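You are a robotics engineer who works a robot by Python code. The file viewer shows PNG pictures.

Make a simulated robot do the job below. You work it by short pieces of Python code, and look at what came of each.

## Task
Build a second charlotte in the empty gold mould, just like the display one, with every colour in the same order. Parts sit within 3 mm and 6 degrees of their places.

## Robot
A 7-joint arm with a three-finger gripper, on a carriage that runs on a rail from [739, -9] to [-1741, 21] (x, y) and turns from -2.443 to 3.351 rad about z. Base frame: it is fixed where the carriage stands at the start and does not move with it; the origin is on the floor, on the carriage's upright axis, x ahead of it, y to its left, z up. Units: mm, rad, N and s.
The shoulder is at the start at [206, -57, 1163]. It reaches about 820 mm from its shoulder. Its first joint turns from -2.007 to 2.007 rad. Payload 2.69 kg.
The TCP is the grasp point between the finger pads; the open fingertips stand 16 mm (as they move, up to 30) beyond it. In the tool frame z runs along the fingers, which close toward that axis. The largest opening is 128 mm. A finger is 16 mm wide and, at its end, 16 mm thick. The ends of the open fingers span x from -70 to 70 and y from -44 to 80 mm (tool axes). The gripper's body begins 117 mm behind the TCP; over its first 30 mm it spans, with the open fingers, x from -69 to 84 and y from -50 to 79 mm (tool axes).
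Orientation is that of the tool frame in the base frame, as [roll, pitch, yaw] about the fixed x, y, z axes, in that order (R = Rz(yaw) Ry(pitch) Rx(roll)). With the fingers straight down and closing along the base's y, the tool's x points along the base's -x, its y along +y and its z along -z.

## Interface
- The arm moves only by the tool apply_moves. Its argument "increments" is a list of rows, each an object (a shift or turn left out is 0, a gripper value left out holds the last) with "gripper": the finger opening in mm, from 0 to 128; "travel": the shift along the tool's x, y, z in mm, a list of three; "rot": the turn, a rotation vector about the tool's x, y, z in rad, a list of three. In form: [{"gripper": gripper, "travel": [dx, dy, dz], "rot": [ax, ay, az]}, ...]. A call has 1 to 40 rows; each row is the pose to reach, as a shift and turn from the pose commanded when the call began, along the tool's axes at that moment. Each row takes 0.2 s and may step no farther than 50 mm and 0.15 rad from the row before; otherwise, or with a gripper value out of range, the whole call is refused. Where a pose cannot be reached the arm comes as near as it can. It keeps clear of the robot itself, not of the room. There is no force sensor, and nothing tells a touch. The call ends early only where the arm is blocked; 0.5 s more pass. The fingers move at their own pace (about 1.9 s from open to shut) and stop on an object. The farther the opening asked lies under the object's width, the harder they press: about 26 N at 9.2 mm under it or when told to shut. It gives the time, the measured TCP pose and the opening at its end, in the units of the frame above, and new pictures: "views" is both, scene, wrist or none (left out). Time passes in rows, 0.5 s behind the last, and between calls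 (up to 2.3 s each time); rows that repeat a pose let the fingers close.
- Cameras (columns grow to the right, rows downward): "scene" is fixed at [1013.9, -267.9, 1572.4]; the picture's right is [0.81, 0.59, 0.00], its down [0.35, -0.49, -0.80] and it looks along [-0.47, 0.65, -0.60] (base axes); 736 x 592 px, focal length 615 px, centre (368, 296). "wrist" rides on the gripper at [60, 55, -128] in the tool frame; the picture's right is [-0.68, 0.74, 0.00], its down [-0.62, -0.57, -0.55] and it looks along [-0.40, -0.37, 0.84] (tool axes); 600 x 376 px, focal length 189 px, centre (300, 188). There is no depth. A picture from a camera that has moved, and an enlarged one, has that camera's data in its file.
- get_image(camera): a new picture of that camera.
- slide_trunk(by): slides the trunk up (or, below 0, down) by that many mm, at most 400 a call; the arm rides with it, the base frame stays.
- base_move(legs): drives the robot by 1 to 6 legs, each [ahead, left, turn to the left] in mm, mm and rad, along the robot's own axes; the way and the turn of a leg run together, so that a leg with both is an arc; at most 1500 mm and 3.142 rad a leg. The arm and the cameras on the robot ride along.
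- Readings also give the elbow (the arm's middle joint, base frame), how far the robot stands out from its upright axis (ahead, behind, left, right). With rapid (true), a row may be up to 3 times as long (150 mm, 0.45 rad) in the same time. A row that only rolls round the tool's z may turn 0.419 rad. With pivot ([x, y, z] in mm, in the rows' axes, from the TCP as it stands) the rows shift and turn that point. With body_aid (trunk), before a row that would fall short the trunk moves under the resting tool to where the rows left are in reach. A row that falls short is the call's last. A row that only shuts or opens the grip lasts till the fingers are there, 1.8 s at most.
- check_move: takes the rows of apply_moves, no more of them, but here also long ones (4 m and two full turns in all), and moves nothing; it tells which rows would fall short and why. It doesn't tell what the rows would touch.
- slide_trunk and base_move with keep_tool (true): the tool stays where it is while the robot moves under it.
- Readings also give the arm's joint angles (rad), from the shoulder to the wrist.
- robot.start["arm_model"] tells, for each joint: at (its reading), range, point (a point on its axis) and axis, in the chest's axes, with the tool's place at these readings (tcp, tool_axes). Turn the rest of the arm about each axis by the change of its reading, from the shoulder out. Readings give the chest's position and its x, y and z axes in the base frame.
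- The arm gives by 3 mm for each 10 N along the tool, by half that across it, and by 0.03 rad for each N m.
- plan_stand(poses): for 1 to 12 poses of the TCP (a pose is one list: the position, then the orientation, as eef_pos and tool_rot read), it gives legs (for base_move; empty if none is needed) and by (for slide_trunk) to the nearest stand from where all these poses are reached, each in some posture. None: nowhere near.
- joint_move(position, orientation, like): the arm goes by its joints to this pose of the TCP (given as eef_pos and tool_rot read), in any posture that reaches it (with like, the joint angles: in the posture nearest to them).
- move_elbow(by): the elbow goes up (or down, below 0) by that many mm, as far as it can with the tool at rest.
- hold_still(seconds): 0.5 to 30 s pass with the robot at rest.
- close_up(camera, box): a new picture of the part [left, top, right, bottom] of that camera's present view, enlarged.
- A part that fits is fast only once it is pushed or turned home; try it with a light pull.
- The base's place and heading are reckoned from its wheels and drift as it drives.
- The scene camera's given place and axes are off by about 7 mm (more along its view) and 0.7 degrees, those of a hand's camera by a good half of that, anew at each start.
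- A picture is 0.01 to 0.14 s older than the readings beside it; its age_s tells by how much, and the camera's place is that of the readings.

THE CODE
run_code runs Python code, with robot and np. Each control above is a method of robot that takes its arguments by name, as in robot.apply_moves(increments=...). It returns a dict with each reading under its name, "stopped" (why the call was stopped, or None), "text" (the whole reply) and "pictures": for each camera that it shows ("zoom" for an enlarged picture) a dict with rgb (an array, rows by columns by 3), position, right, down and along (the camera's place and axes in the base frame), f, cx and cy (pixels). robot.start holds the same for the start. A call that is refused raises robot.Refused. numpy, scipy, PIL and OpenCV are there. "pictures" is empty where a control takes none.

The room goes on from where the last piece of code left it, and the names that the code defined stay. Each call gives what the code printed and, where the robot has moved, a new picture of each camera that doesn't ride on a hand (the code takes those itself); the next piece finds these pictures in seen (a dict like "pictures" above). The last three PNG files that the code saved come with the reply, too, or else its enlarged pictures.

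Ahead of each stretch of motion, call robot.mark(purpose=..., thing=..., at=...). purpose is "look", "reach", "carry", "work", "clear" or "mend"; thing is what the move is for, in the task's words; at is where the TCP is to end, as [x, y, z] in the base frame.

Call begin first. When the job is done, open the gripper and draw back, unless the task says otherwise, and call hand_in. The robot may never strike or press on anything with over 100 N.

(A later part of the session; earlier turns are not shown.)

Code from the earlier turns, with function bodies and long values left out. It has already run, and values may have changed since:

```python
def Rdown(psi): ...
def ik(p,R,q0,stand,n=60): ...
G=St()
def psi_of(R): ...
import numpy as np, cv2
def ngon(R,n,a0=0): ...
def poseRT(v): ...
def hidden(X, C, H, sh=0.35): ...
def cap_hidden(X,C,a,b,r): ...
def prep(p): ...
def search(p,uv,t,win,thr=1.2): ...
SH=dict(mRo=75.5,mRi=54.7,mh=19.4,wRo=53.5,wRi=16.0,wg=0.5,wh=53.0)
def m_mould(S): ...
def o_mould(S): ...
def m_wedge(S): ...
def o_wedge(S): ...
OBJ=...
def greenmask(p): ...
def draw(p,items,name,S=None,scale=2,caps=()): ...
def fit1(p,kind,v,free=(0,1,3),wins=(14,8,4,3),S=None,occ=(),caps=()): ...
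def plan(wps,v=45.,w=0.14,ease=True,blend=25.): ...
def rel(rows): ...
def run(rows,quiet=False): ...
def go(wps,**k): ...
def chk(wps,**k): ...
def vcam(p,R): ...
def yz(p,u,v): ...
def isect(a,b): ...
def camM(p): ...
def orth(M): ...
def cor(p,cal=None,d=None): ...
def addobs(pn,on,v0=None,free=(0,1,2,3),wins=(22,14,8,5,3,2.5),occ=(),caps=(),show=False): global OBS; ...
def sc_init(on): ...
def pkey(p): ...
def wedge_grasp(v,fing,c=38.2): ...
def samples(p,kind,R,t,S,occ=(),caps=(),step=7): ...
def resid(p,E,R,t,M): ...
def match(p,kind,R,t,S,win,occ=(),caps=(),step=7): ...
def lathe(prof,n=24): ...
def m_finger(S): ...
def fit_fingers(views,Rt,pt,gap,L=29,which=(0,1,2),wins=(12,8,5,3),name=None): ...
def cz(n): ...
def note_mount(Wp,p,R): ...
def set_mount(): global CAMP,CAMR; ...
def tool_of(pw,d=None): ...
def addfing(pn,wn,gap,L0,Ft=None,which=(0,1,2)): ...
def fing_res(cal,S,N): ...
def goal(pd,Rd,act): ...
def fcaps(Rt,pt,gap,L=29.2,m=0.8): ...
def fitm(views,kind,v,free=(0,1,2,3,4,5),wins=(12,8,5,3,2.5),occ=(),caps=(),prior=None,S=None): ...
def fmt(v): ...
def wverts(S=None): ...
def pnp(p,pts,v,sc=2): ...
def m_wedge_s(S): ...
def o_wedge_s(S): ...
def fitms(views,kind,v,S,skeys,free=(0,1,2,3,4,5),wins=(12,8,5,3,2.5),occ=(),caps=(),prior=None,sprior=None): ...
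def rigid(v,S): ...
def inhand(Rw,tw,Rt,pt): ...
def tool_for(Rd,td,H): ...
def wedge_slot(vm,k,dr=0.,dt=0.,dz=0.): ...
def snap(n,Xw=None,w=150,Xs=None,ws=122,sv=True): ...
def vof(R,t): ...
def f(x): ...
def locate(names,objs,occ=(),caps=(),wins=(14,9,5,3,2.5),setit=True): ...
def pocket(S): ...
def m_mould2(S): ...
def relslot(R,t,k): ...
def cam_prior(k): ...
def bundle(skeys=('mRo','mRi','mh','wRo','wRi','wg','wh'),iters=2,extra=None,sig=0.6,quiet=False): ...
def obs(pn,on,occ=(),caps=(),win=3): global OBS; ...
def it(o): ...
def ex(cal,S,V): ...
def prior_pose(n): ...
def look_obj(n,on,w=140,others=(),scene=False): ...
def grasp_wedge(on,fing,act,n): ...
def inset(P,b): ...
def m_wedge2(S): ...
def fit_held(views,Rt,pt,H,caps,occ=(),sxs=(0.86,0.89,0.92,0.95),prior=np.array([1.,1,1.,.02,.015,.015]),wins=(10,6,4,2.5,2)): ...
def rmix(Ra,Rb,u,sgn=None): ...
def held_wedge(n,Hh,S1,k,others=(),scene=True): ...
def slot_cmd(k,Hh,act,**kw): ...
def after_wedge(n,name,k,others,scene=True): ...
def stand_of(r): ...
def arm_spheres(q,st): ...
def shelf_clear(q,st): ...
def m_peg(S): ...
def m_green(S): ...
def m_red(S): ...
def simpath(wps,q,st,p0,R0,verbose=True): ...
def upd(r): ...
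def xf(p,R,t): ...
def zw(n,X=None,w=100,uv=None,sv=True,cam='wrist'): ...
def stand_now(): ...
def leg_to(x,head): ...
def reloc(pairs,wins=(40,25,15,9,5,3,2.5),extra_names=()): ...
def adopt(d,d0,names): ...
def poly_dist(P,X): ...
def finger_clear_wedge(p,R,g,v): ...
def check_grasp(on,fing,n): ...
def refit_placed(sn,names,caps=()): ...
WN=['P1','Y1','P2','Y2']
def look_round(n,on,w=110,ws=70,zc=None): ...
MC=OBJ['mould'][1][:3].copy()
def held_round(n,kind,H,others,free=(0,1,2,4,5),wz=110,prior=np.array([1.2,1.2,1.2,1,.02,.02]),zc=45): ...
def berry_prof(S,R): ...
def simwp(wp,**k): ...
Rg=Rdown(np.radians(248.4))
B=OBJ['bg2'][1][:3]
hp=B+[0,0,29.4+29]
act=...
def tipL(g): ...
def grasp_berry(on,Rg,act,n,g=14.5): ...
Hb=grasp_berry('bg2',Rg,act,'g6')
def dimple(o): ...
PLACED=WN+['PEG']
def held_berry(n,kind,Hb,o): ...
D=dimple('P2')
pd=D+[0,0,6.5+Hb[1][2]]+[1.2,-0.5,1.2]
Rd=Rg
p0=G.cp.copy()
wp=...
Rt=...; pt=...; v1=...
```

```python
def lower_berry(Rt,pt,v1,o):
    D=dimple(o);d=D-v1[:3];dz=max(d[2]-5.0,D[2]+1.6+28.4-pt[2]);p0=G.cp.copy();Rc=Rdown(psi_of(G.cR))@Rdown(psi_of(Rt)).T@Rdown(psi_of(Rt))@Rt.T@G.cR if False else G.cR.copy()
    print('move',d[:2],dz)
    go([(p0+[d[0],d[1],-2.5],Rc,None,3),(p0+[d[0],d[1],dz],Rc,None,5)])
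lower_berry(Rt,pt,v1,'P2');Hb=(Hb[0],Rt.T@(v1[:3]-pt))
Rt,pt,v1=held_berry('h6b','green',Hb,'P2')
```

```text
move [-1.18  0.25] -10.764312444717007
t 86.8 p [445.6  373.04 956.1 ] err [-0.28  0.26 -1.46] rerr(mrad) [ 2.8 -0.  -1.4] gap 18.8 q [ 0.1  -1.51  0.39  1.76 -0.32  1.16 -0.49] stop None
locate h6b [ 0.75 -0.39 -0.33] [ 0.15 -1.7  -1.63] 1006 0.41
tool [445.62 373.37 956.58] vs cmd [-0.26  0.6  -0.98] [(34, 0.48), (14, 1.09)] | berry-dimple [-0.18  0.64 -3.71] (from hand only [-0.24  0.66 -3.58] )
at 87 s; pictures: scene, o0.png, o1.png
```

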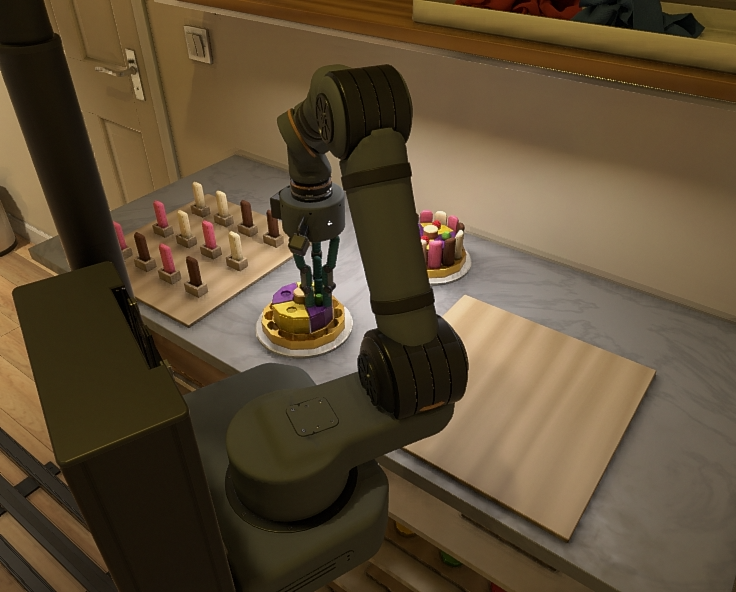

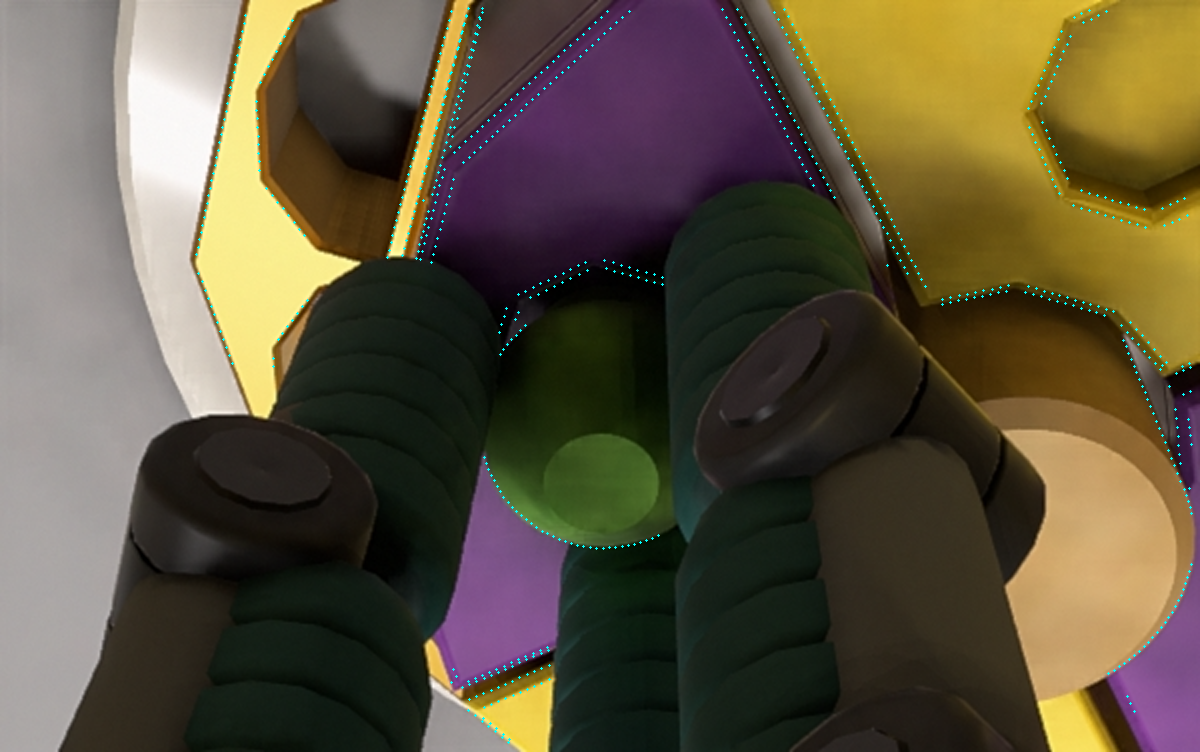

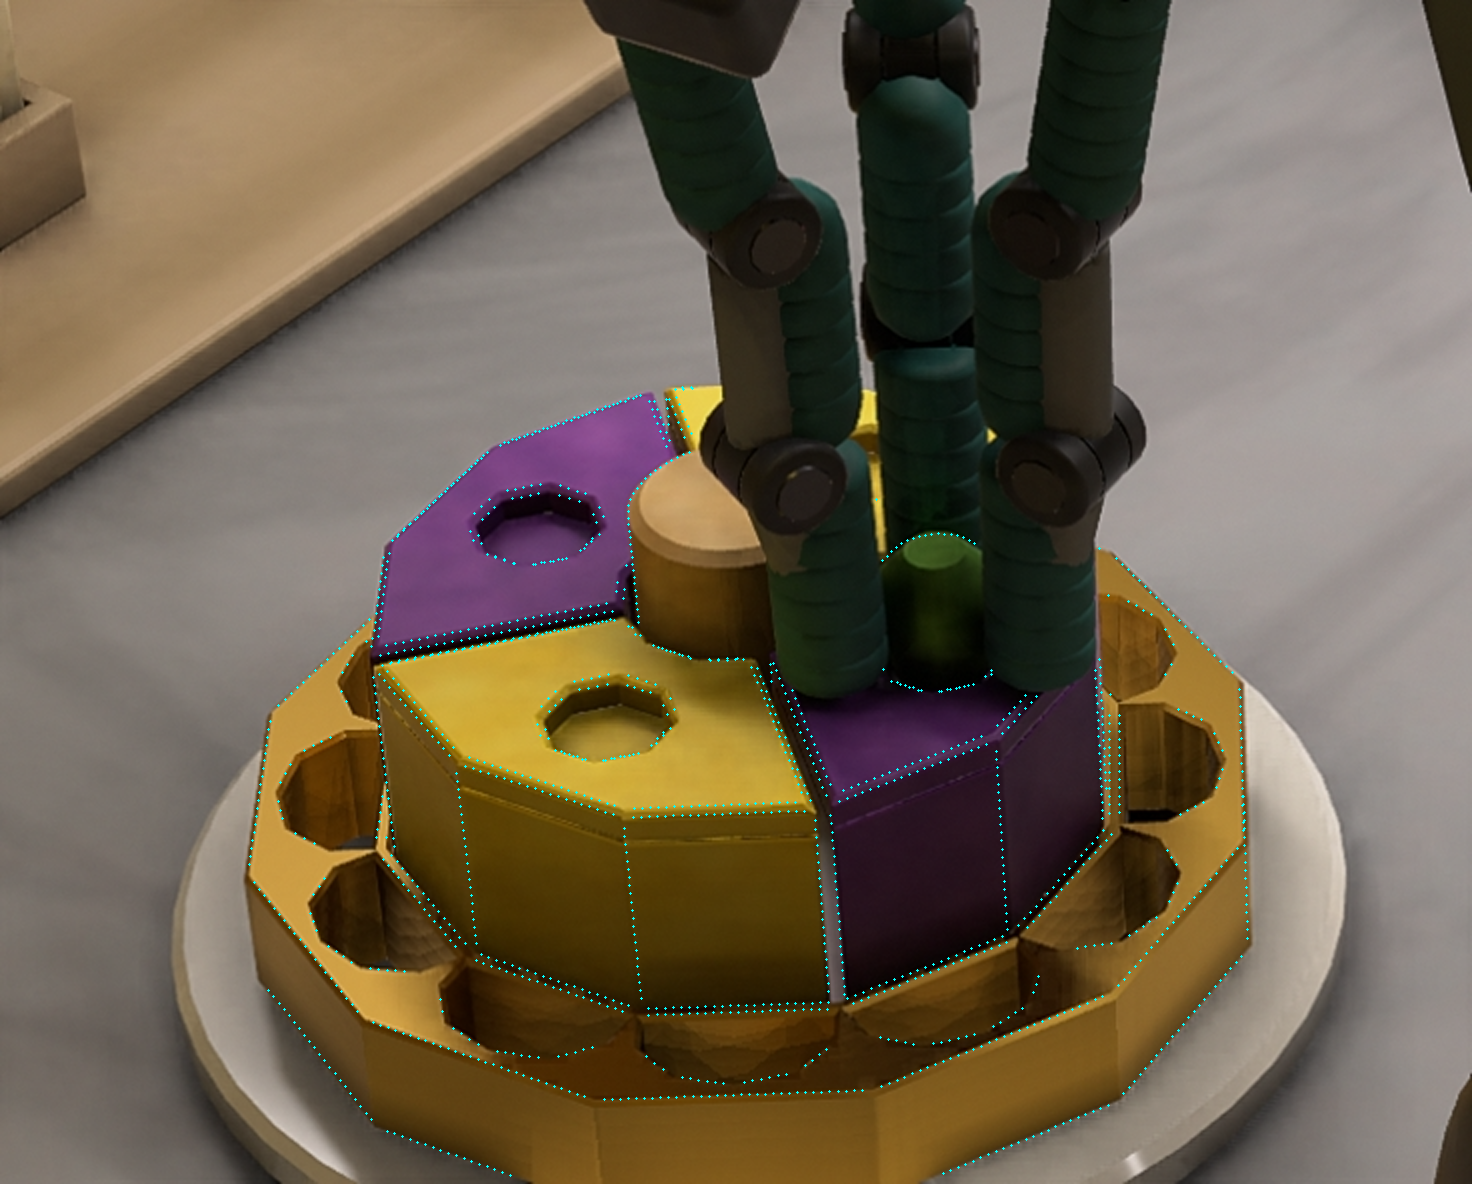

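```python
def release_to(thing,wps_fn,g_open=28,lift=24):
    robot.mark(purpose='clear',thing=thing,at=list(G.cp+[0,0,lift]))
    p0=G.cp.copy();R0c=G.cR.copy()
    run([(p0,R0c,g_open)]+plan([(p0+[0,0,lift],R0c,g_open,14)]),quiet=True)
def check_berry(name,kind,o,n):
    zw(n,[*MC[:2],925],100,cam='scene',sv=False);Rt,pt=G.R,G.p;caps=fcaps(Rt,pt,G.gap,m=2)
    D=dimple(o);occ=[it(x) for x in ['mould']+PLACED if x!=name]
    v,e=fitm([cz(n)],kind,[*D[:2],D[2]-4.6,0,0,0],free=(0,1,2),caps=caps,occ=occ,wins=(6,4,3),prior=np.array([.8,.8,.8,1,1,1]))
    OBJ[name]=[kind,v]
    if name not in PLACED: PLACED.append(name)
    print(name,'rel dimple',v[:3]-D,e);draw(cz(n),[it(x) for x in ['mould']+PLACED],'o2.png',caps=caps)
release_to('far green berry',None)
Rg=Rdown(np.radians(218.4));B=OBJ['br1'][1][:3];hp=B+[0,0,29.4+30]+[0.8,-0.5,0.8]
robot.mark(purpose='reach',thing='north red berry',at=list(B+[0,0,34]))
wp=[(np.array([455,460,975.]),rmix(G.cR,Rg,0.7),36,40),(hp+[-2,-12,12],Rg,36,36),(hp,Rg,36,18)]
if simwp(wp)>20:
    go(wp);check_berry('G0','green','P2','k6')
    act=look_round('c9','br1',w=100,ws=0,zc=20)
```

```text
sim: shelf 50 err 0.0 q [ 0.01 -1.07  0.7   1.35 -0.36  1.28 -0.35]
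t 90.3 p [465.31 530.75 920.5 ] err [ 0.66 -0.15 -0.92] rerr(mrad) [-4.   0.2  6.2] gap 36.4 q [-0.   -1.06  0.7   1.37 -0.35  1.26 -0.36] stop None
G0 rel dimple [ 0.47  0.3  -4.75] [(44, 0.87)]
locate c9 [-0.14 -0.65 -0.26] [-0.29  0.04  0.01] 62 0.91
tool-cmd [ 0.29  1.02 -1.72] [-4.06 -0.74  4.33]
at 90 s; pictures: scene, o2.png, o0.png
```

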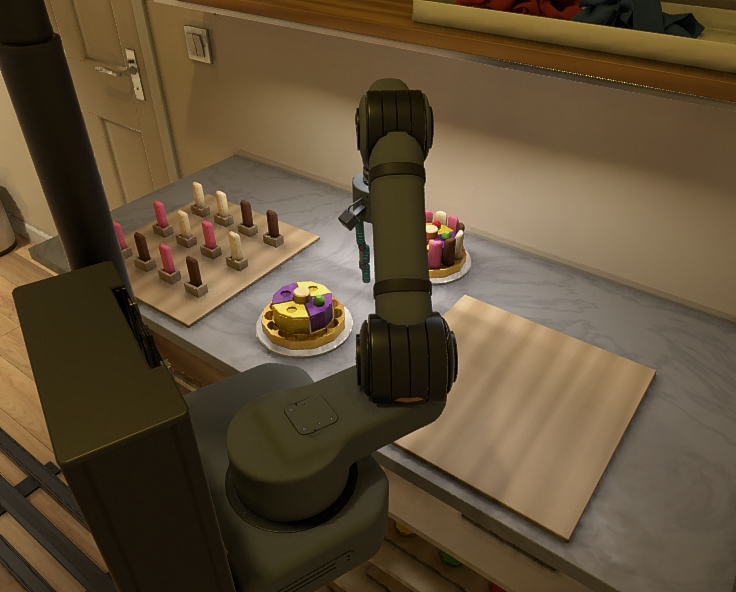

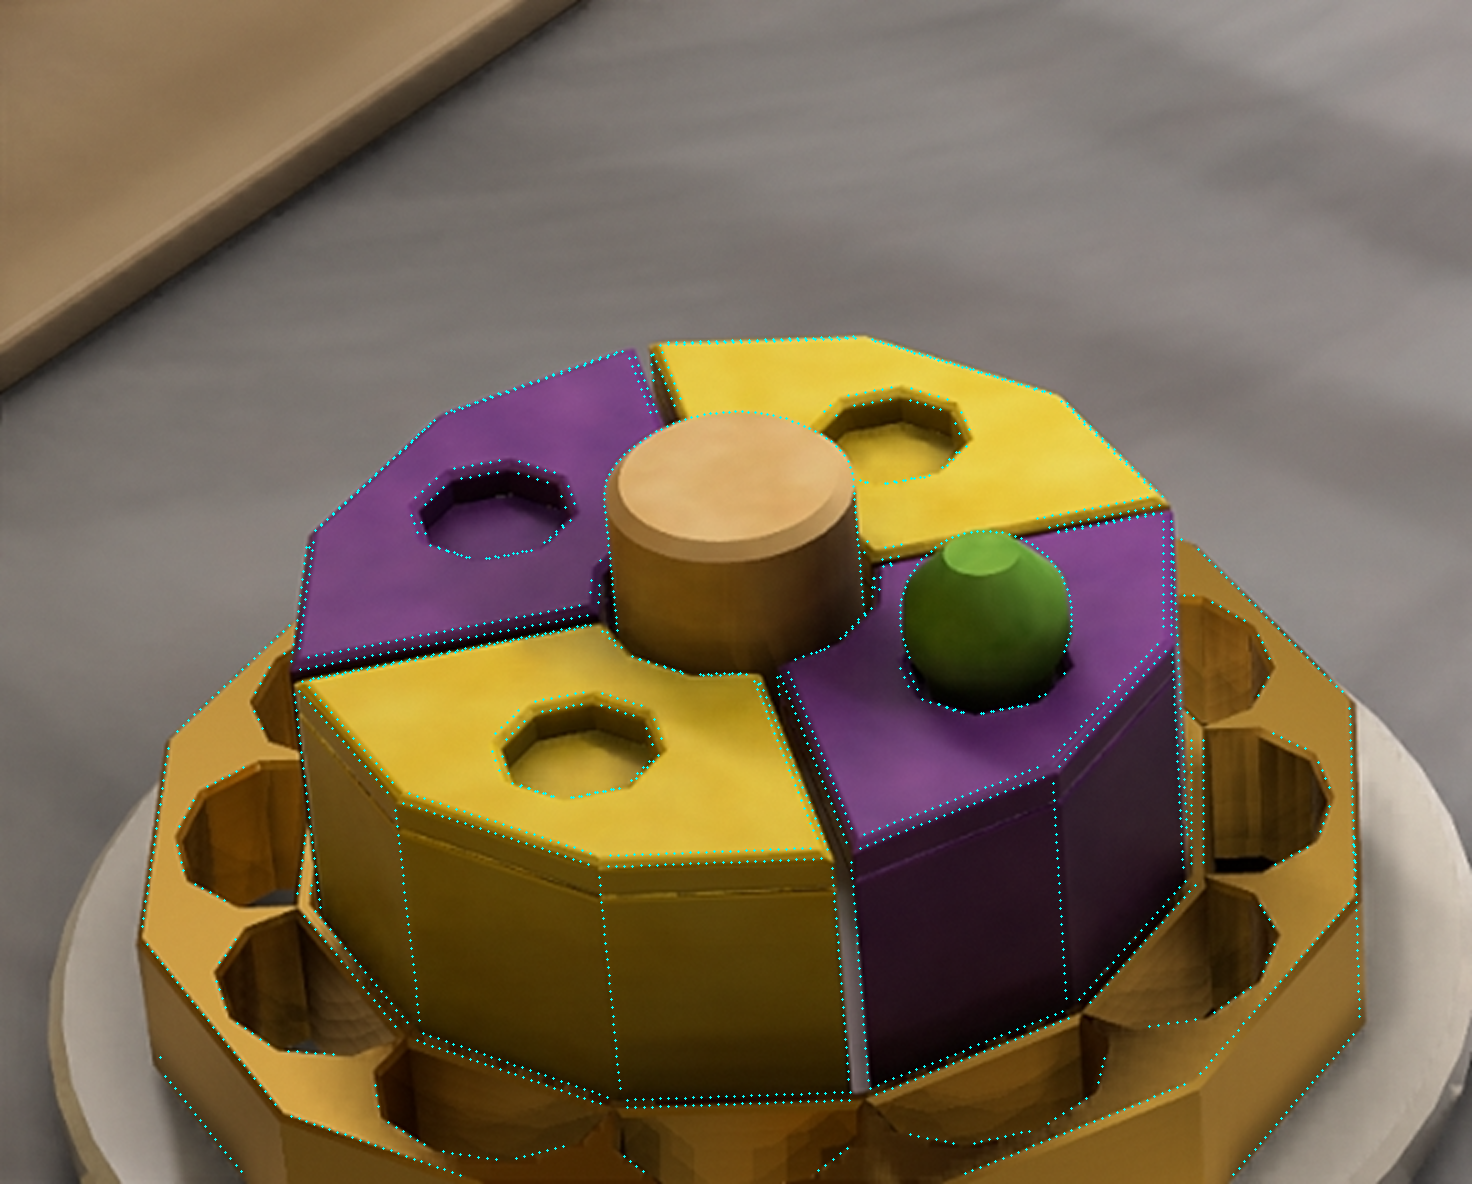

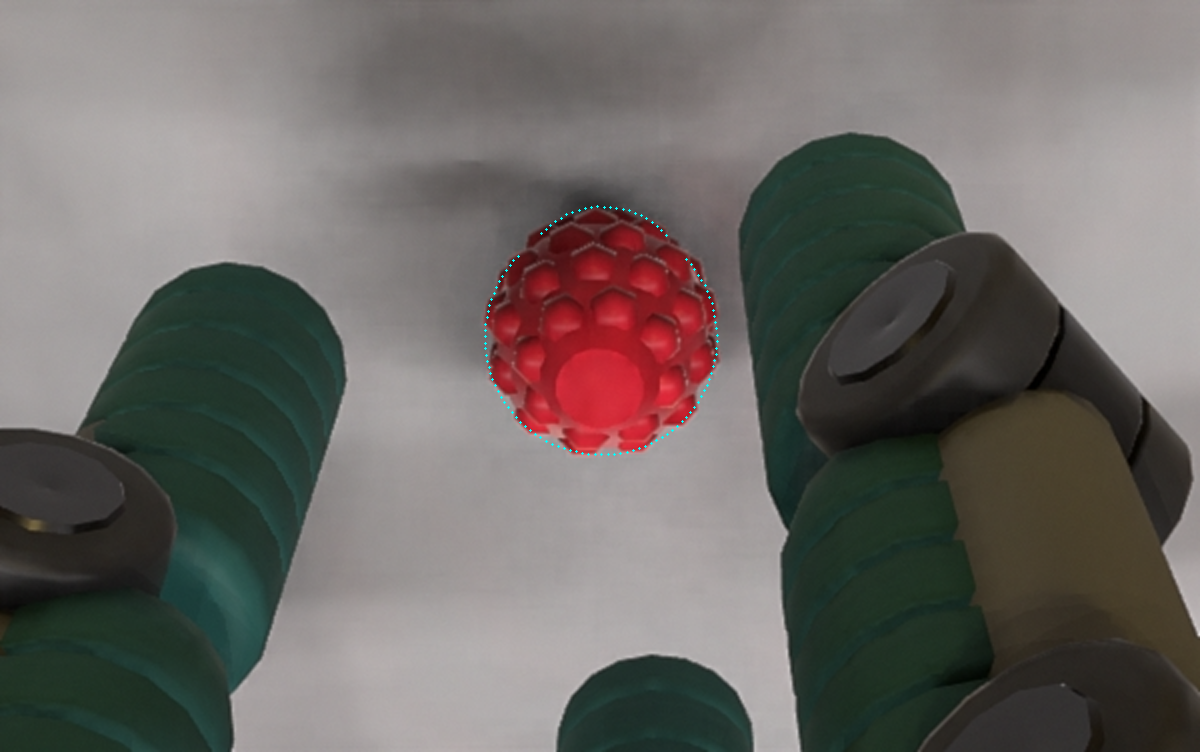

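```python
def carry_berry(thing,kind,Hb,o,Rd,n,mid=None,off=(0.5,-0.4,1.4)):
    D=dimple(o);pd=D+[0,0,6.5+Hb[1][2]]+np.array(off);u=(D-MC)*[1,1,0];u/=np.linalg.norm(u)
    robot.mark(purpose='carry',thing=thing,at=list(pd-[0,0,11]))
    p0=G.cp.copy();d=(pd-p0)*[1,1,0];d/=np.linalg.norm(d)
    wp=[(p0+d*2+[0,0,16],Rd,None,14)]+(mid(pd) if mid else [(pd+u*42+[0,0,4],Rd,None,36)])+[(pd,Rd,None,16)]
    assert simwp(wp)>20
    go(wp);return held_berry(n,kind,Hb,o)
Hb=grasp_berry('br1',Rg,act,'g7')
if 16<G.gap<21:
    Rt,pt,v1=carry_berry('north red berry','red',Hb,'Y1',Rg,'h7',mid=lambda pd:[(np.array([445,490,945.]),Rg,None,36),(pd+[8,36,6],Rg,None,36)])
```

```text
t 92.3 p [462.91 530.15 894.9 ] err [-0.82 -0.3  -1.44] rerr(mrad) [-2.5 -2.8  3.5] gap 18.7 q [ 0.02 -1.09  0.74  1.4  -0.32  1.17 -0.3 ] stop None
in hand z 33.25577634071283
sim: shelf 58 err 0.0 q [-0.03 -1.35  0.47  1.58 -0.36  1.28 -0.03]
t 94.6 p [410.39 401.12 964.8 ] err [ 2.62 -0.21 -2.18] rerr(mrad) [ 0.  -3.3 -0.8] gap 18.7 q [-0.04 -1.35  0.46  1.61 -0.35  1.26 -0.02] stop None
locate h7 [ 0.54 -0.08 -2.06] [ 0.03 -0.37 -0.55] 1042 0.54
tool [409.26 402.15 964.56] vs cmd [ 1.5   0.82 -2.42] [(40, 1.01), (12, 0.97)] | berry-dimple [1.92 0.47 5.03] (from hand only [2.01 0.48 5.48] )
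at 95 s; pictures: scene, o0.png, o1.png
```

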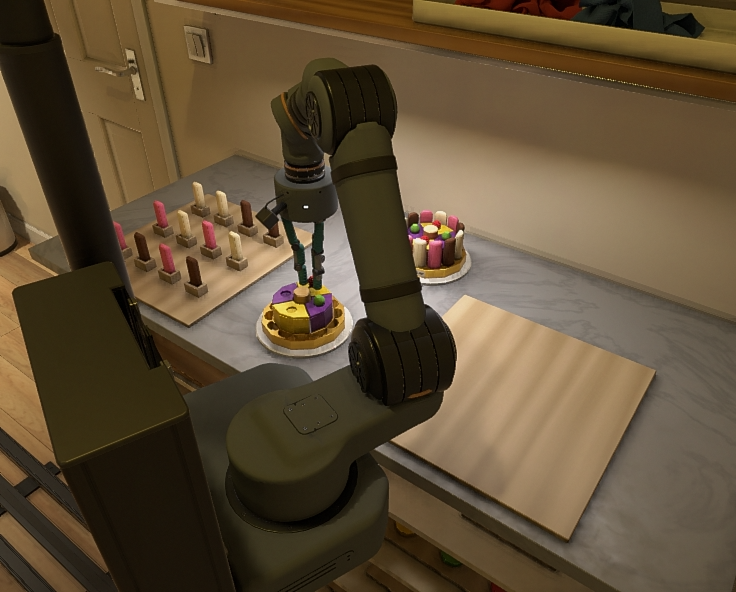

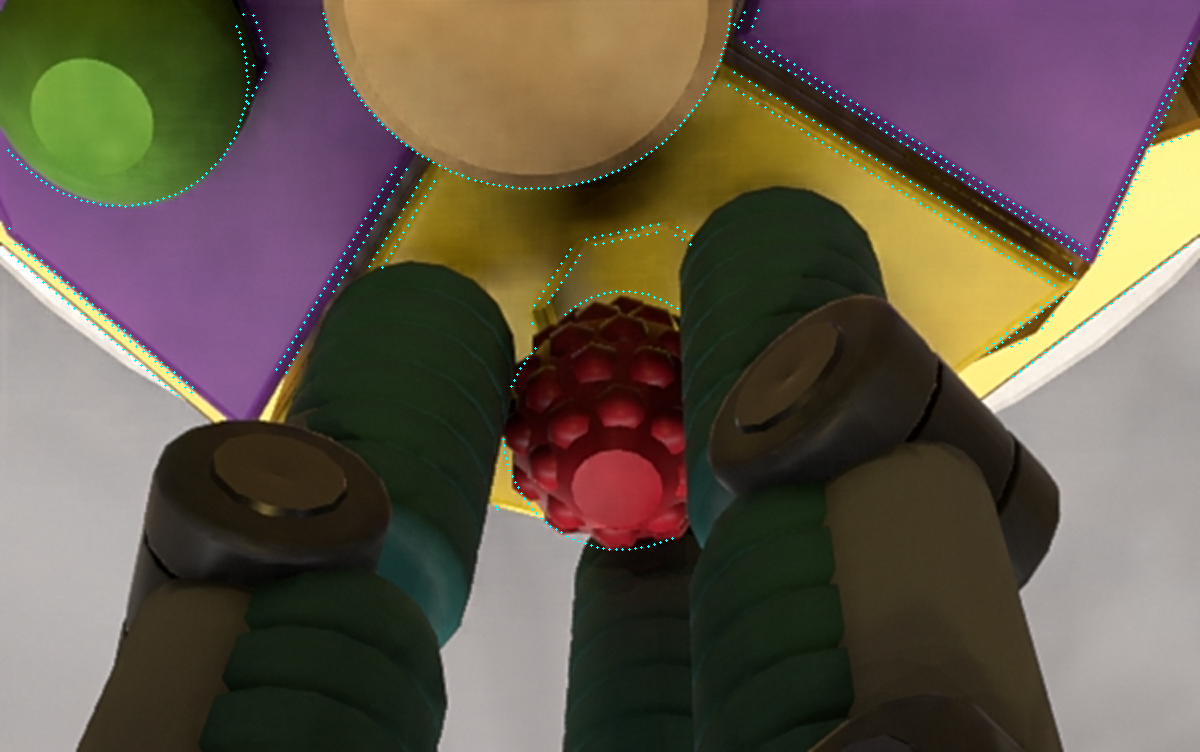

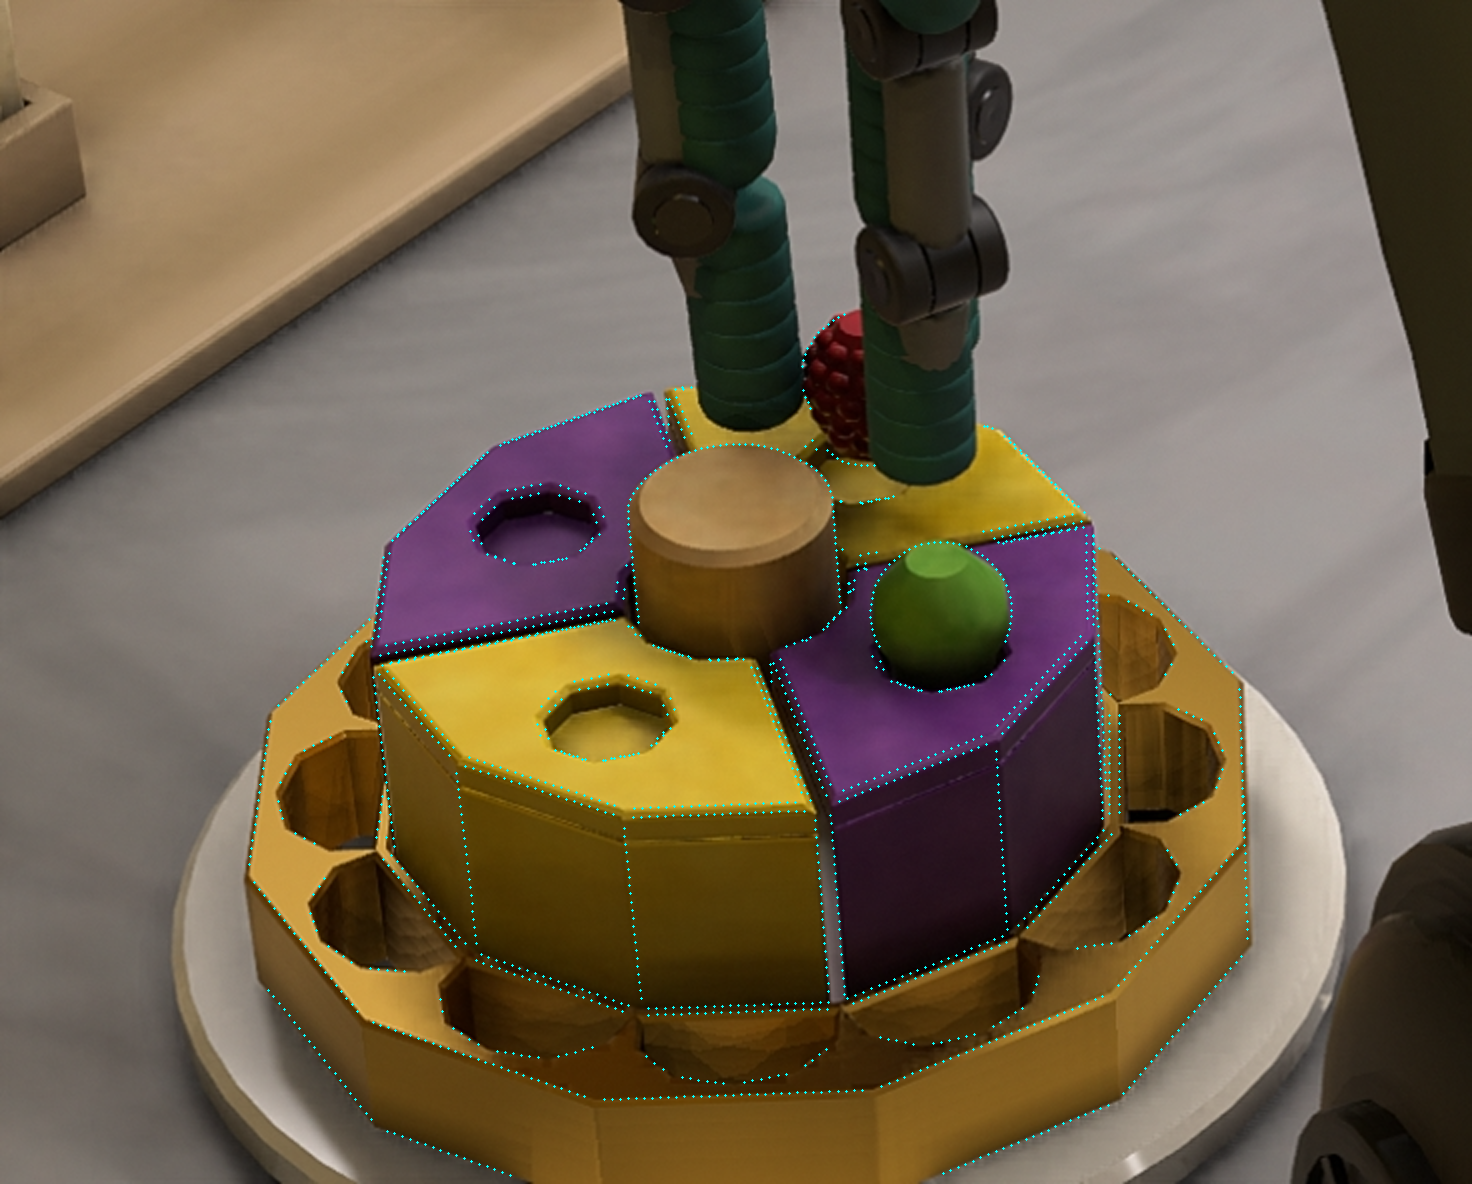

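```python
def lower_berry(Rt,pt,v1,o):
    D=dimple(o);d=D-v1[:3];dz=max(d[2]-5.0,D[2]+1.0+28.4-pt[2]);p0=G.cp.copy();Rc=G.cR.copy()
    print('move',d[:2],dz)
    go([(p0+[d[0],d[1],-2.0],Rc,None,3),(p0+[d[0],d[1],dz],Rc,None,5)])
def seated(v1,o):
    d=v1[:3]-dimple(o);return np.hypot(*d[:2])<1.4 and d[2]<-2.0
lower_berry(Rt,pt,v1,'Y1');Hb=(Hb[0],Rt.T@(v1[:3]-pt))
Rt,pt,v1=held_berry('h7b','red',Hb,'Y1')
if seated(v1,'Y1'):
    release_to('north red berry',None)
    Rg=Rdown(np.radians(188.4));B=OBJ['bg1'][1][:3];hp=B+[0,0,29.4+30]+[0.5,-0.5,1.2]
    robot.mark(purpose='reach',thing='second green berry',at=list(B+[0,0,34]))
    wp=[(np.array([492,437,978.]),rmix(G.cR,Rg,0.7),36,40),(hp+[-12,-4,12],Rg,36,36),(hp,Rg,36,18)]
    assert simwp(wp)>20
    go(wp);check_berry('R1','red','Y1','k7')
    act=look_round('c10','bg1',w=100,ws=0,zc=20)
```

```text
move [-1.92 -0.47] -9.337836908383451
t 95.8 p [407.39 400.12 955.6 ] err [ 1.54 -0.75 -2.04] rerr(mrad) [ 0.  -3.3 -0.8] gap 18.7 q [-0.04 -1.35  0.48  1.61 -0.34  1.23 -0.01] stop None
locate h7b [ 0.58  0.04 -0.37] [-0.02  0.18 -0.31] 938 0.53
tool [406.53 402.04 955.85] vs cmd [ 0.68  1.17 -1.79] [(33, 1.05), (7, 0.5)] | berry-dimple [-0.71  0.25 -3.79] (from hand only [-0.79  0.34 -3.69] )
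sim: shelf 83 err 0.0 q [ 0.29 -1.29  0.46  1.82 -0.27  1.02  0.19]
t 99.5 p [566.85 460.62 921.4 ] err [ 0.25 -0.57 -0.31] rerr(mrad) [ 1.7 -4.4 -1.2] gap 36.5 q [ 0.37 -1.39  0.5   1.76 -0.28  1.03  0.21] stop None
R1 rel dimple [ 0.06 -0.   -4.68] [(36, 0.6)]
locate c10 [-0.    0.1  -0.49] [-0.01  0.03  0.01] 72 0.36
tool-cmd [ 0.3  -0.55 -0.75] [ 0.43 -2.87 -1.78]
at 99 s; pictures: scene, o1.png, o2.png, o0.png
```

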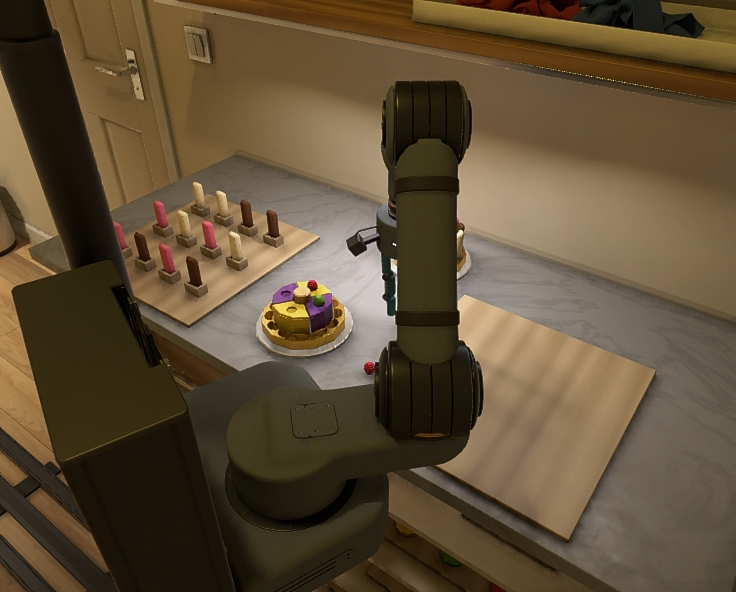

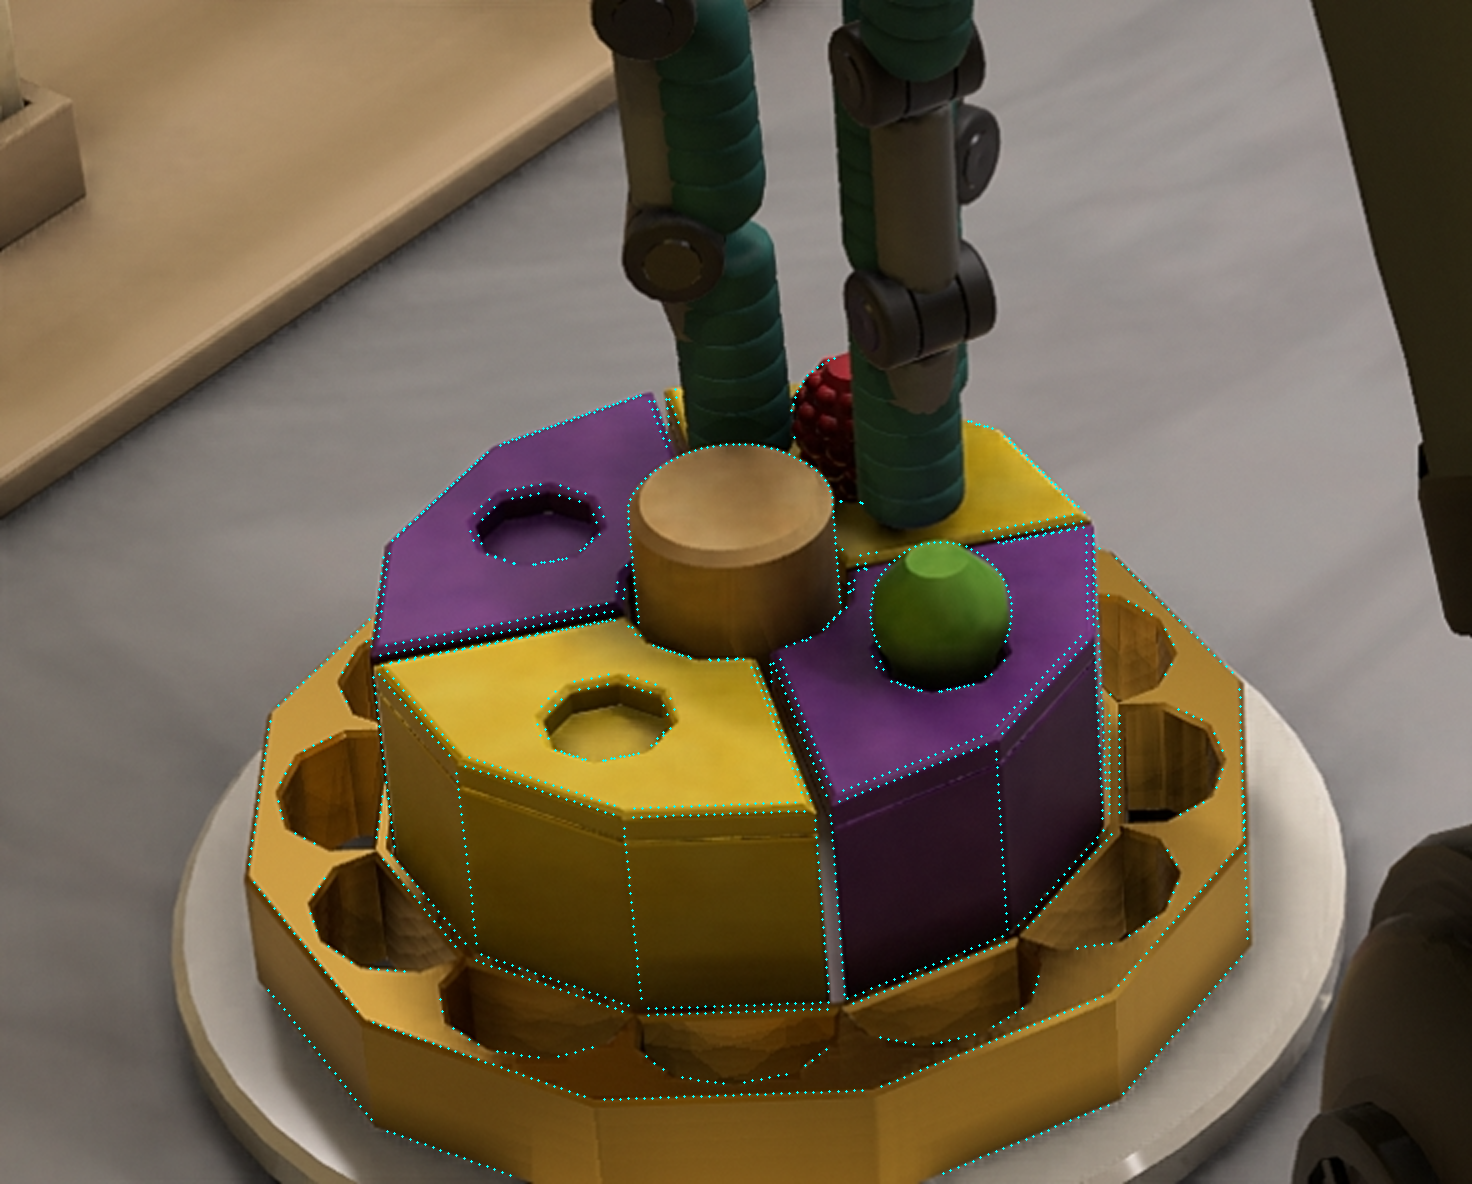

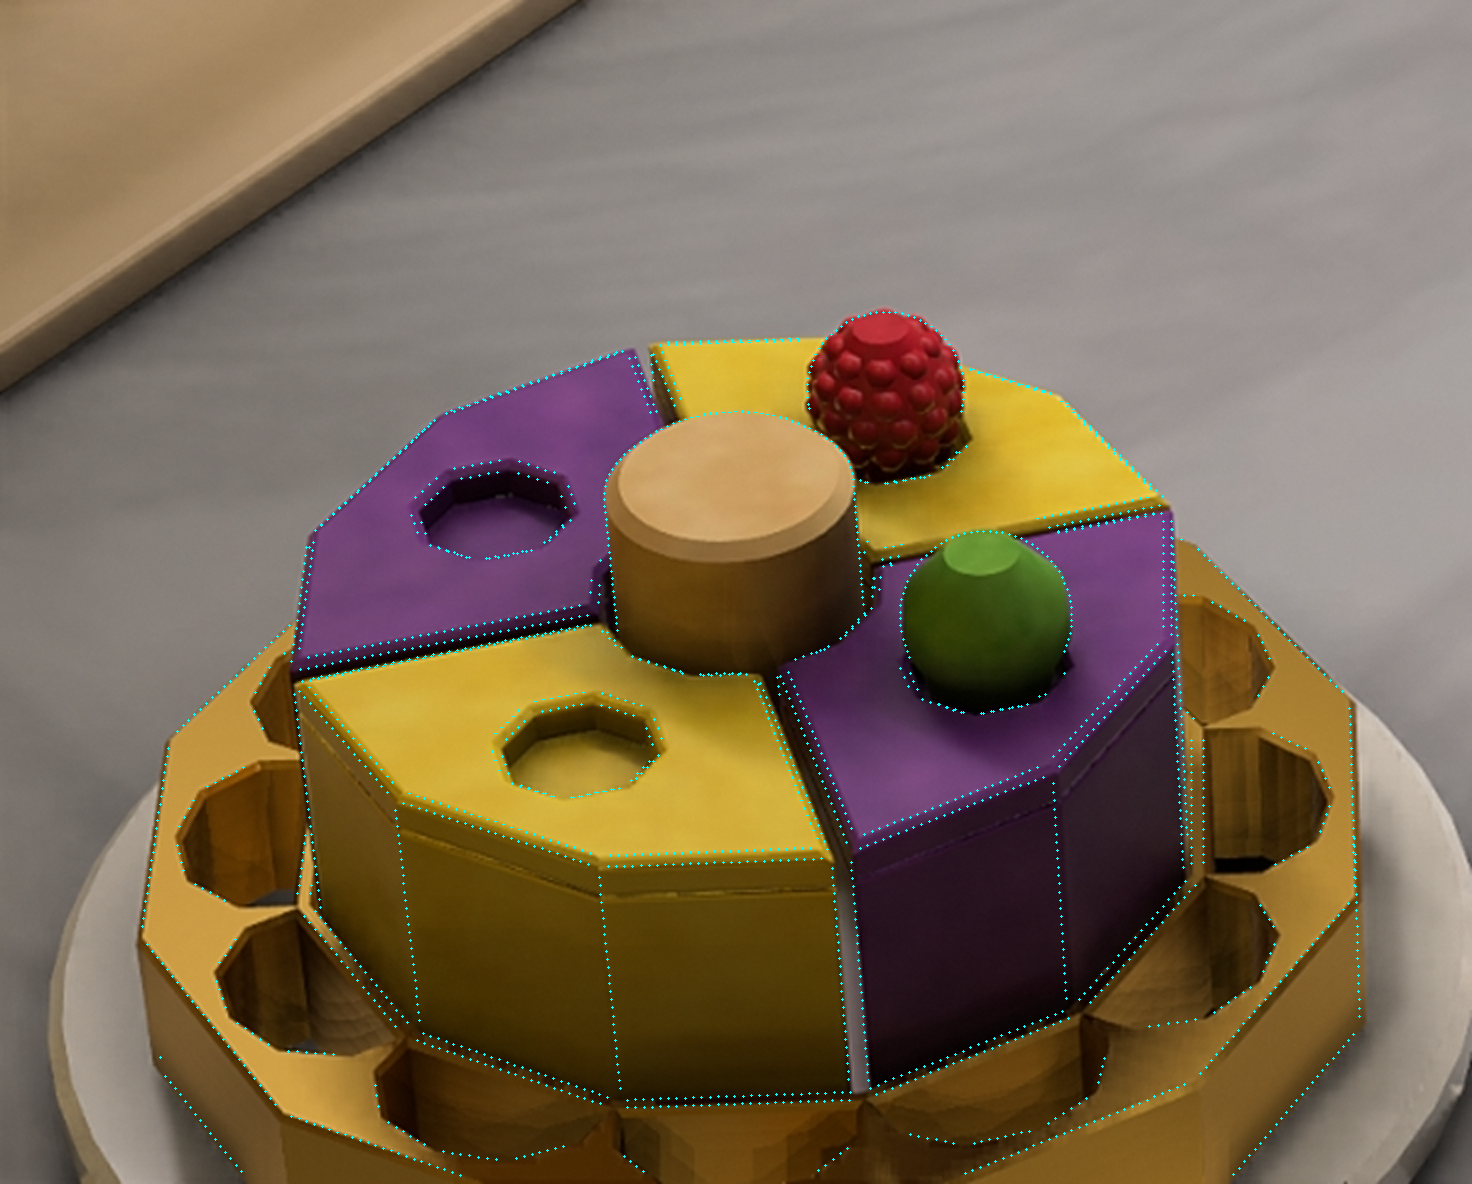

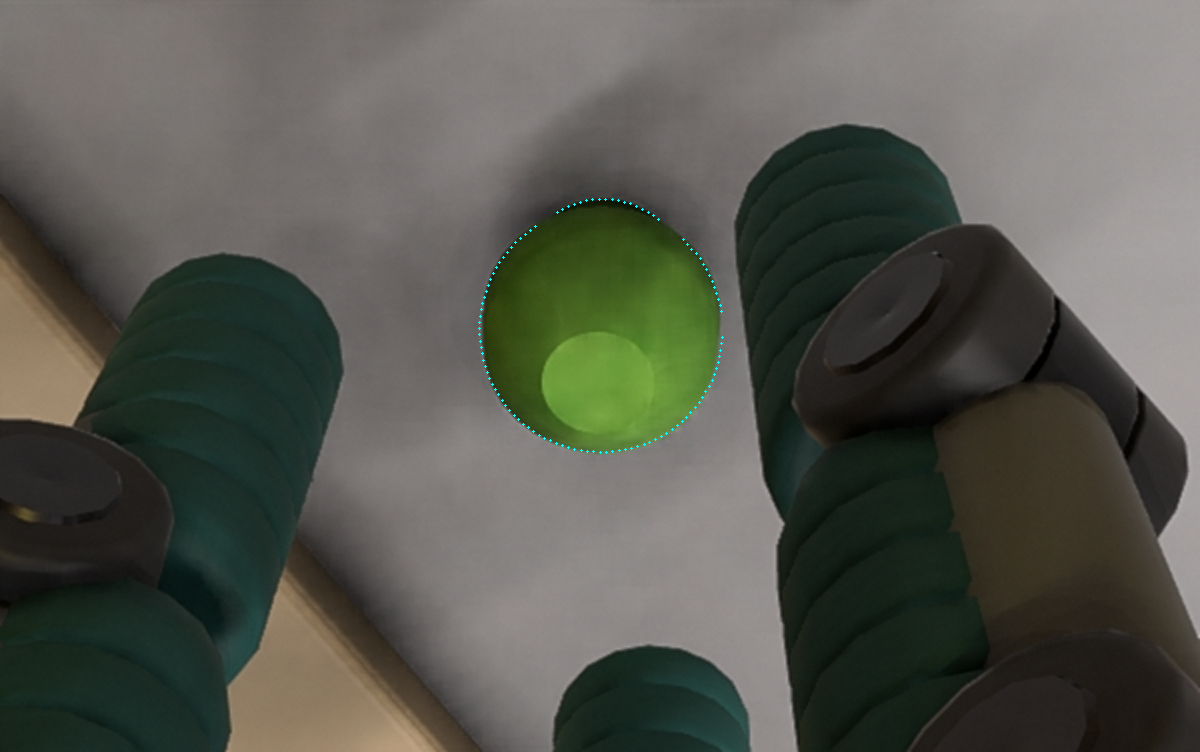

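```python
Hb=grasp_berry('bg1',Rg,act,'g8')
if 16<G.gap<21:
    Rt,pt,v1=carry_berry('second green berry','green',Hb,'P1',Rg,'h8',mid=lambda pd:[(np.array([530,442,962.]),Rg,None,36),(np.array([470,410,990.]),Rg,None,40),(pd+[14,8,24],Rg,None,40),(pd+[0,0,14],Rg,None,18)],off=(0,-0.6,1.6))
```

```text
t 101.5 p [565.15 459.82 894.1 ] err [-0.77 -2.27 -1.16] rerr(mrad) [-3.2  1.2 -2. ] gap 19.1 q [ 0.38 -1.4   0.56  1.78 -0.24  0.93  0.23] stop None
in hand z 32.75241473456026
sim: shelf 86 err 0.0 q [-0.02 -1.49  0.5   1.55 -0.36  1.28  0.62]
t 104.2 p [377.31 359.7  963.2 ] err [-0.72 -2.06 -3.48] rerr(mrad) [ 0.5 -3.6 -2.2] gap 19.1 q [-0.05 -1.47  0.49  1.57 -0.35  1.27  0.63] stop None
locate h8 [ 0.43 -1.52  1.25] [-0.09  0.8   0.15] 910 0.41
tool [378.25 361.38 963.29] vs cmd [ 0.22 -0.38 -3.39] [(52, 0.46), (9, 0.65)] | berry-dimple [ 0.18 -1.03  4.42] (from hand only [ 0.27 -0.94  4.71] )
at 104 s; pictures: scene, o0.png, o1.png
```

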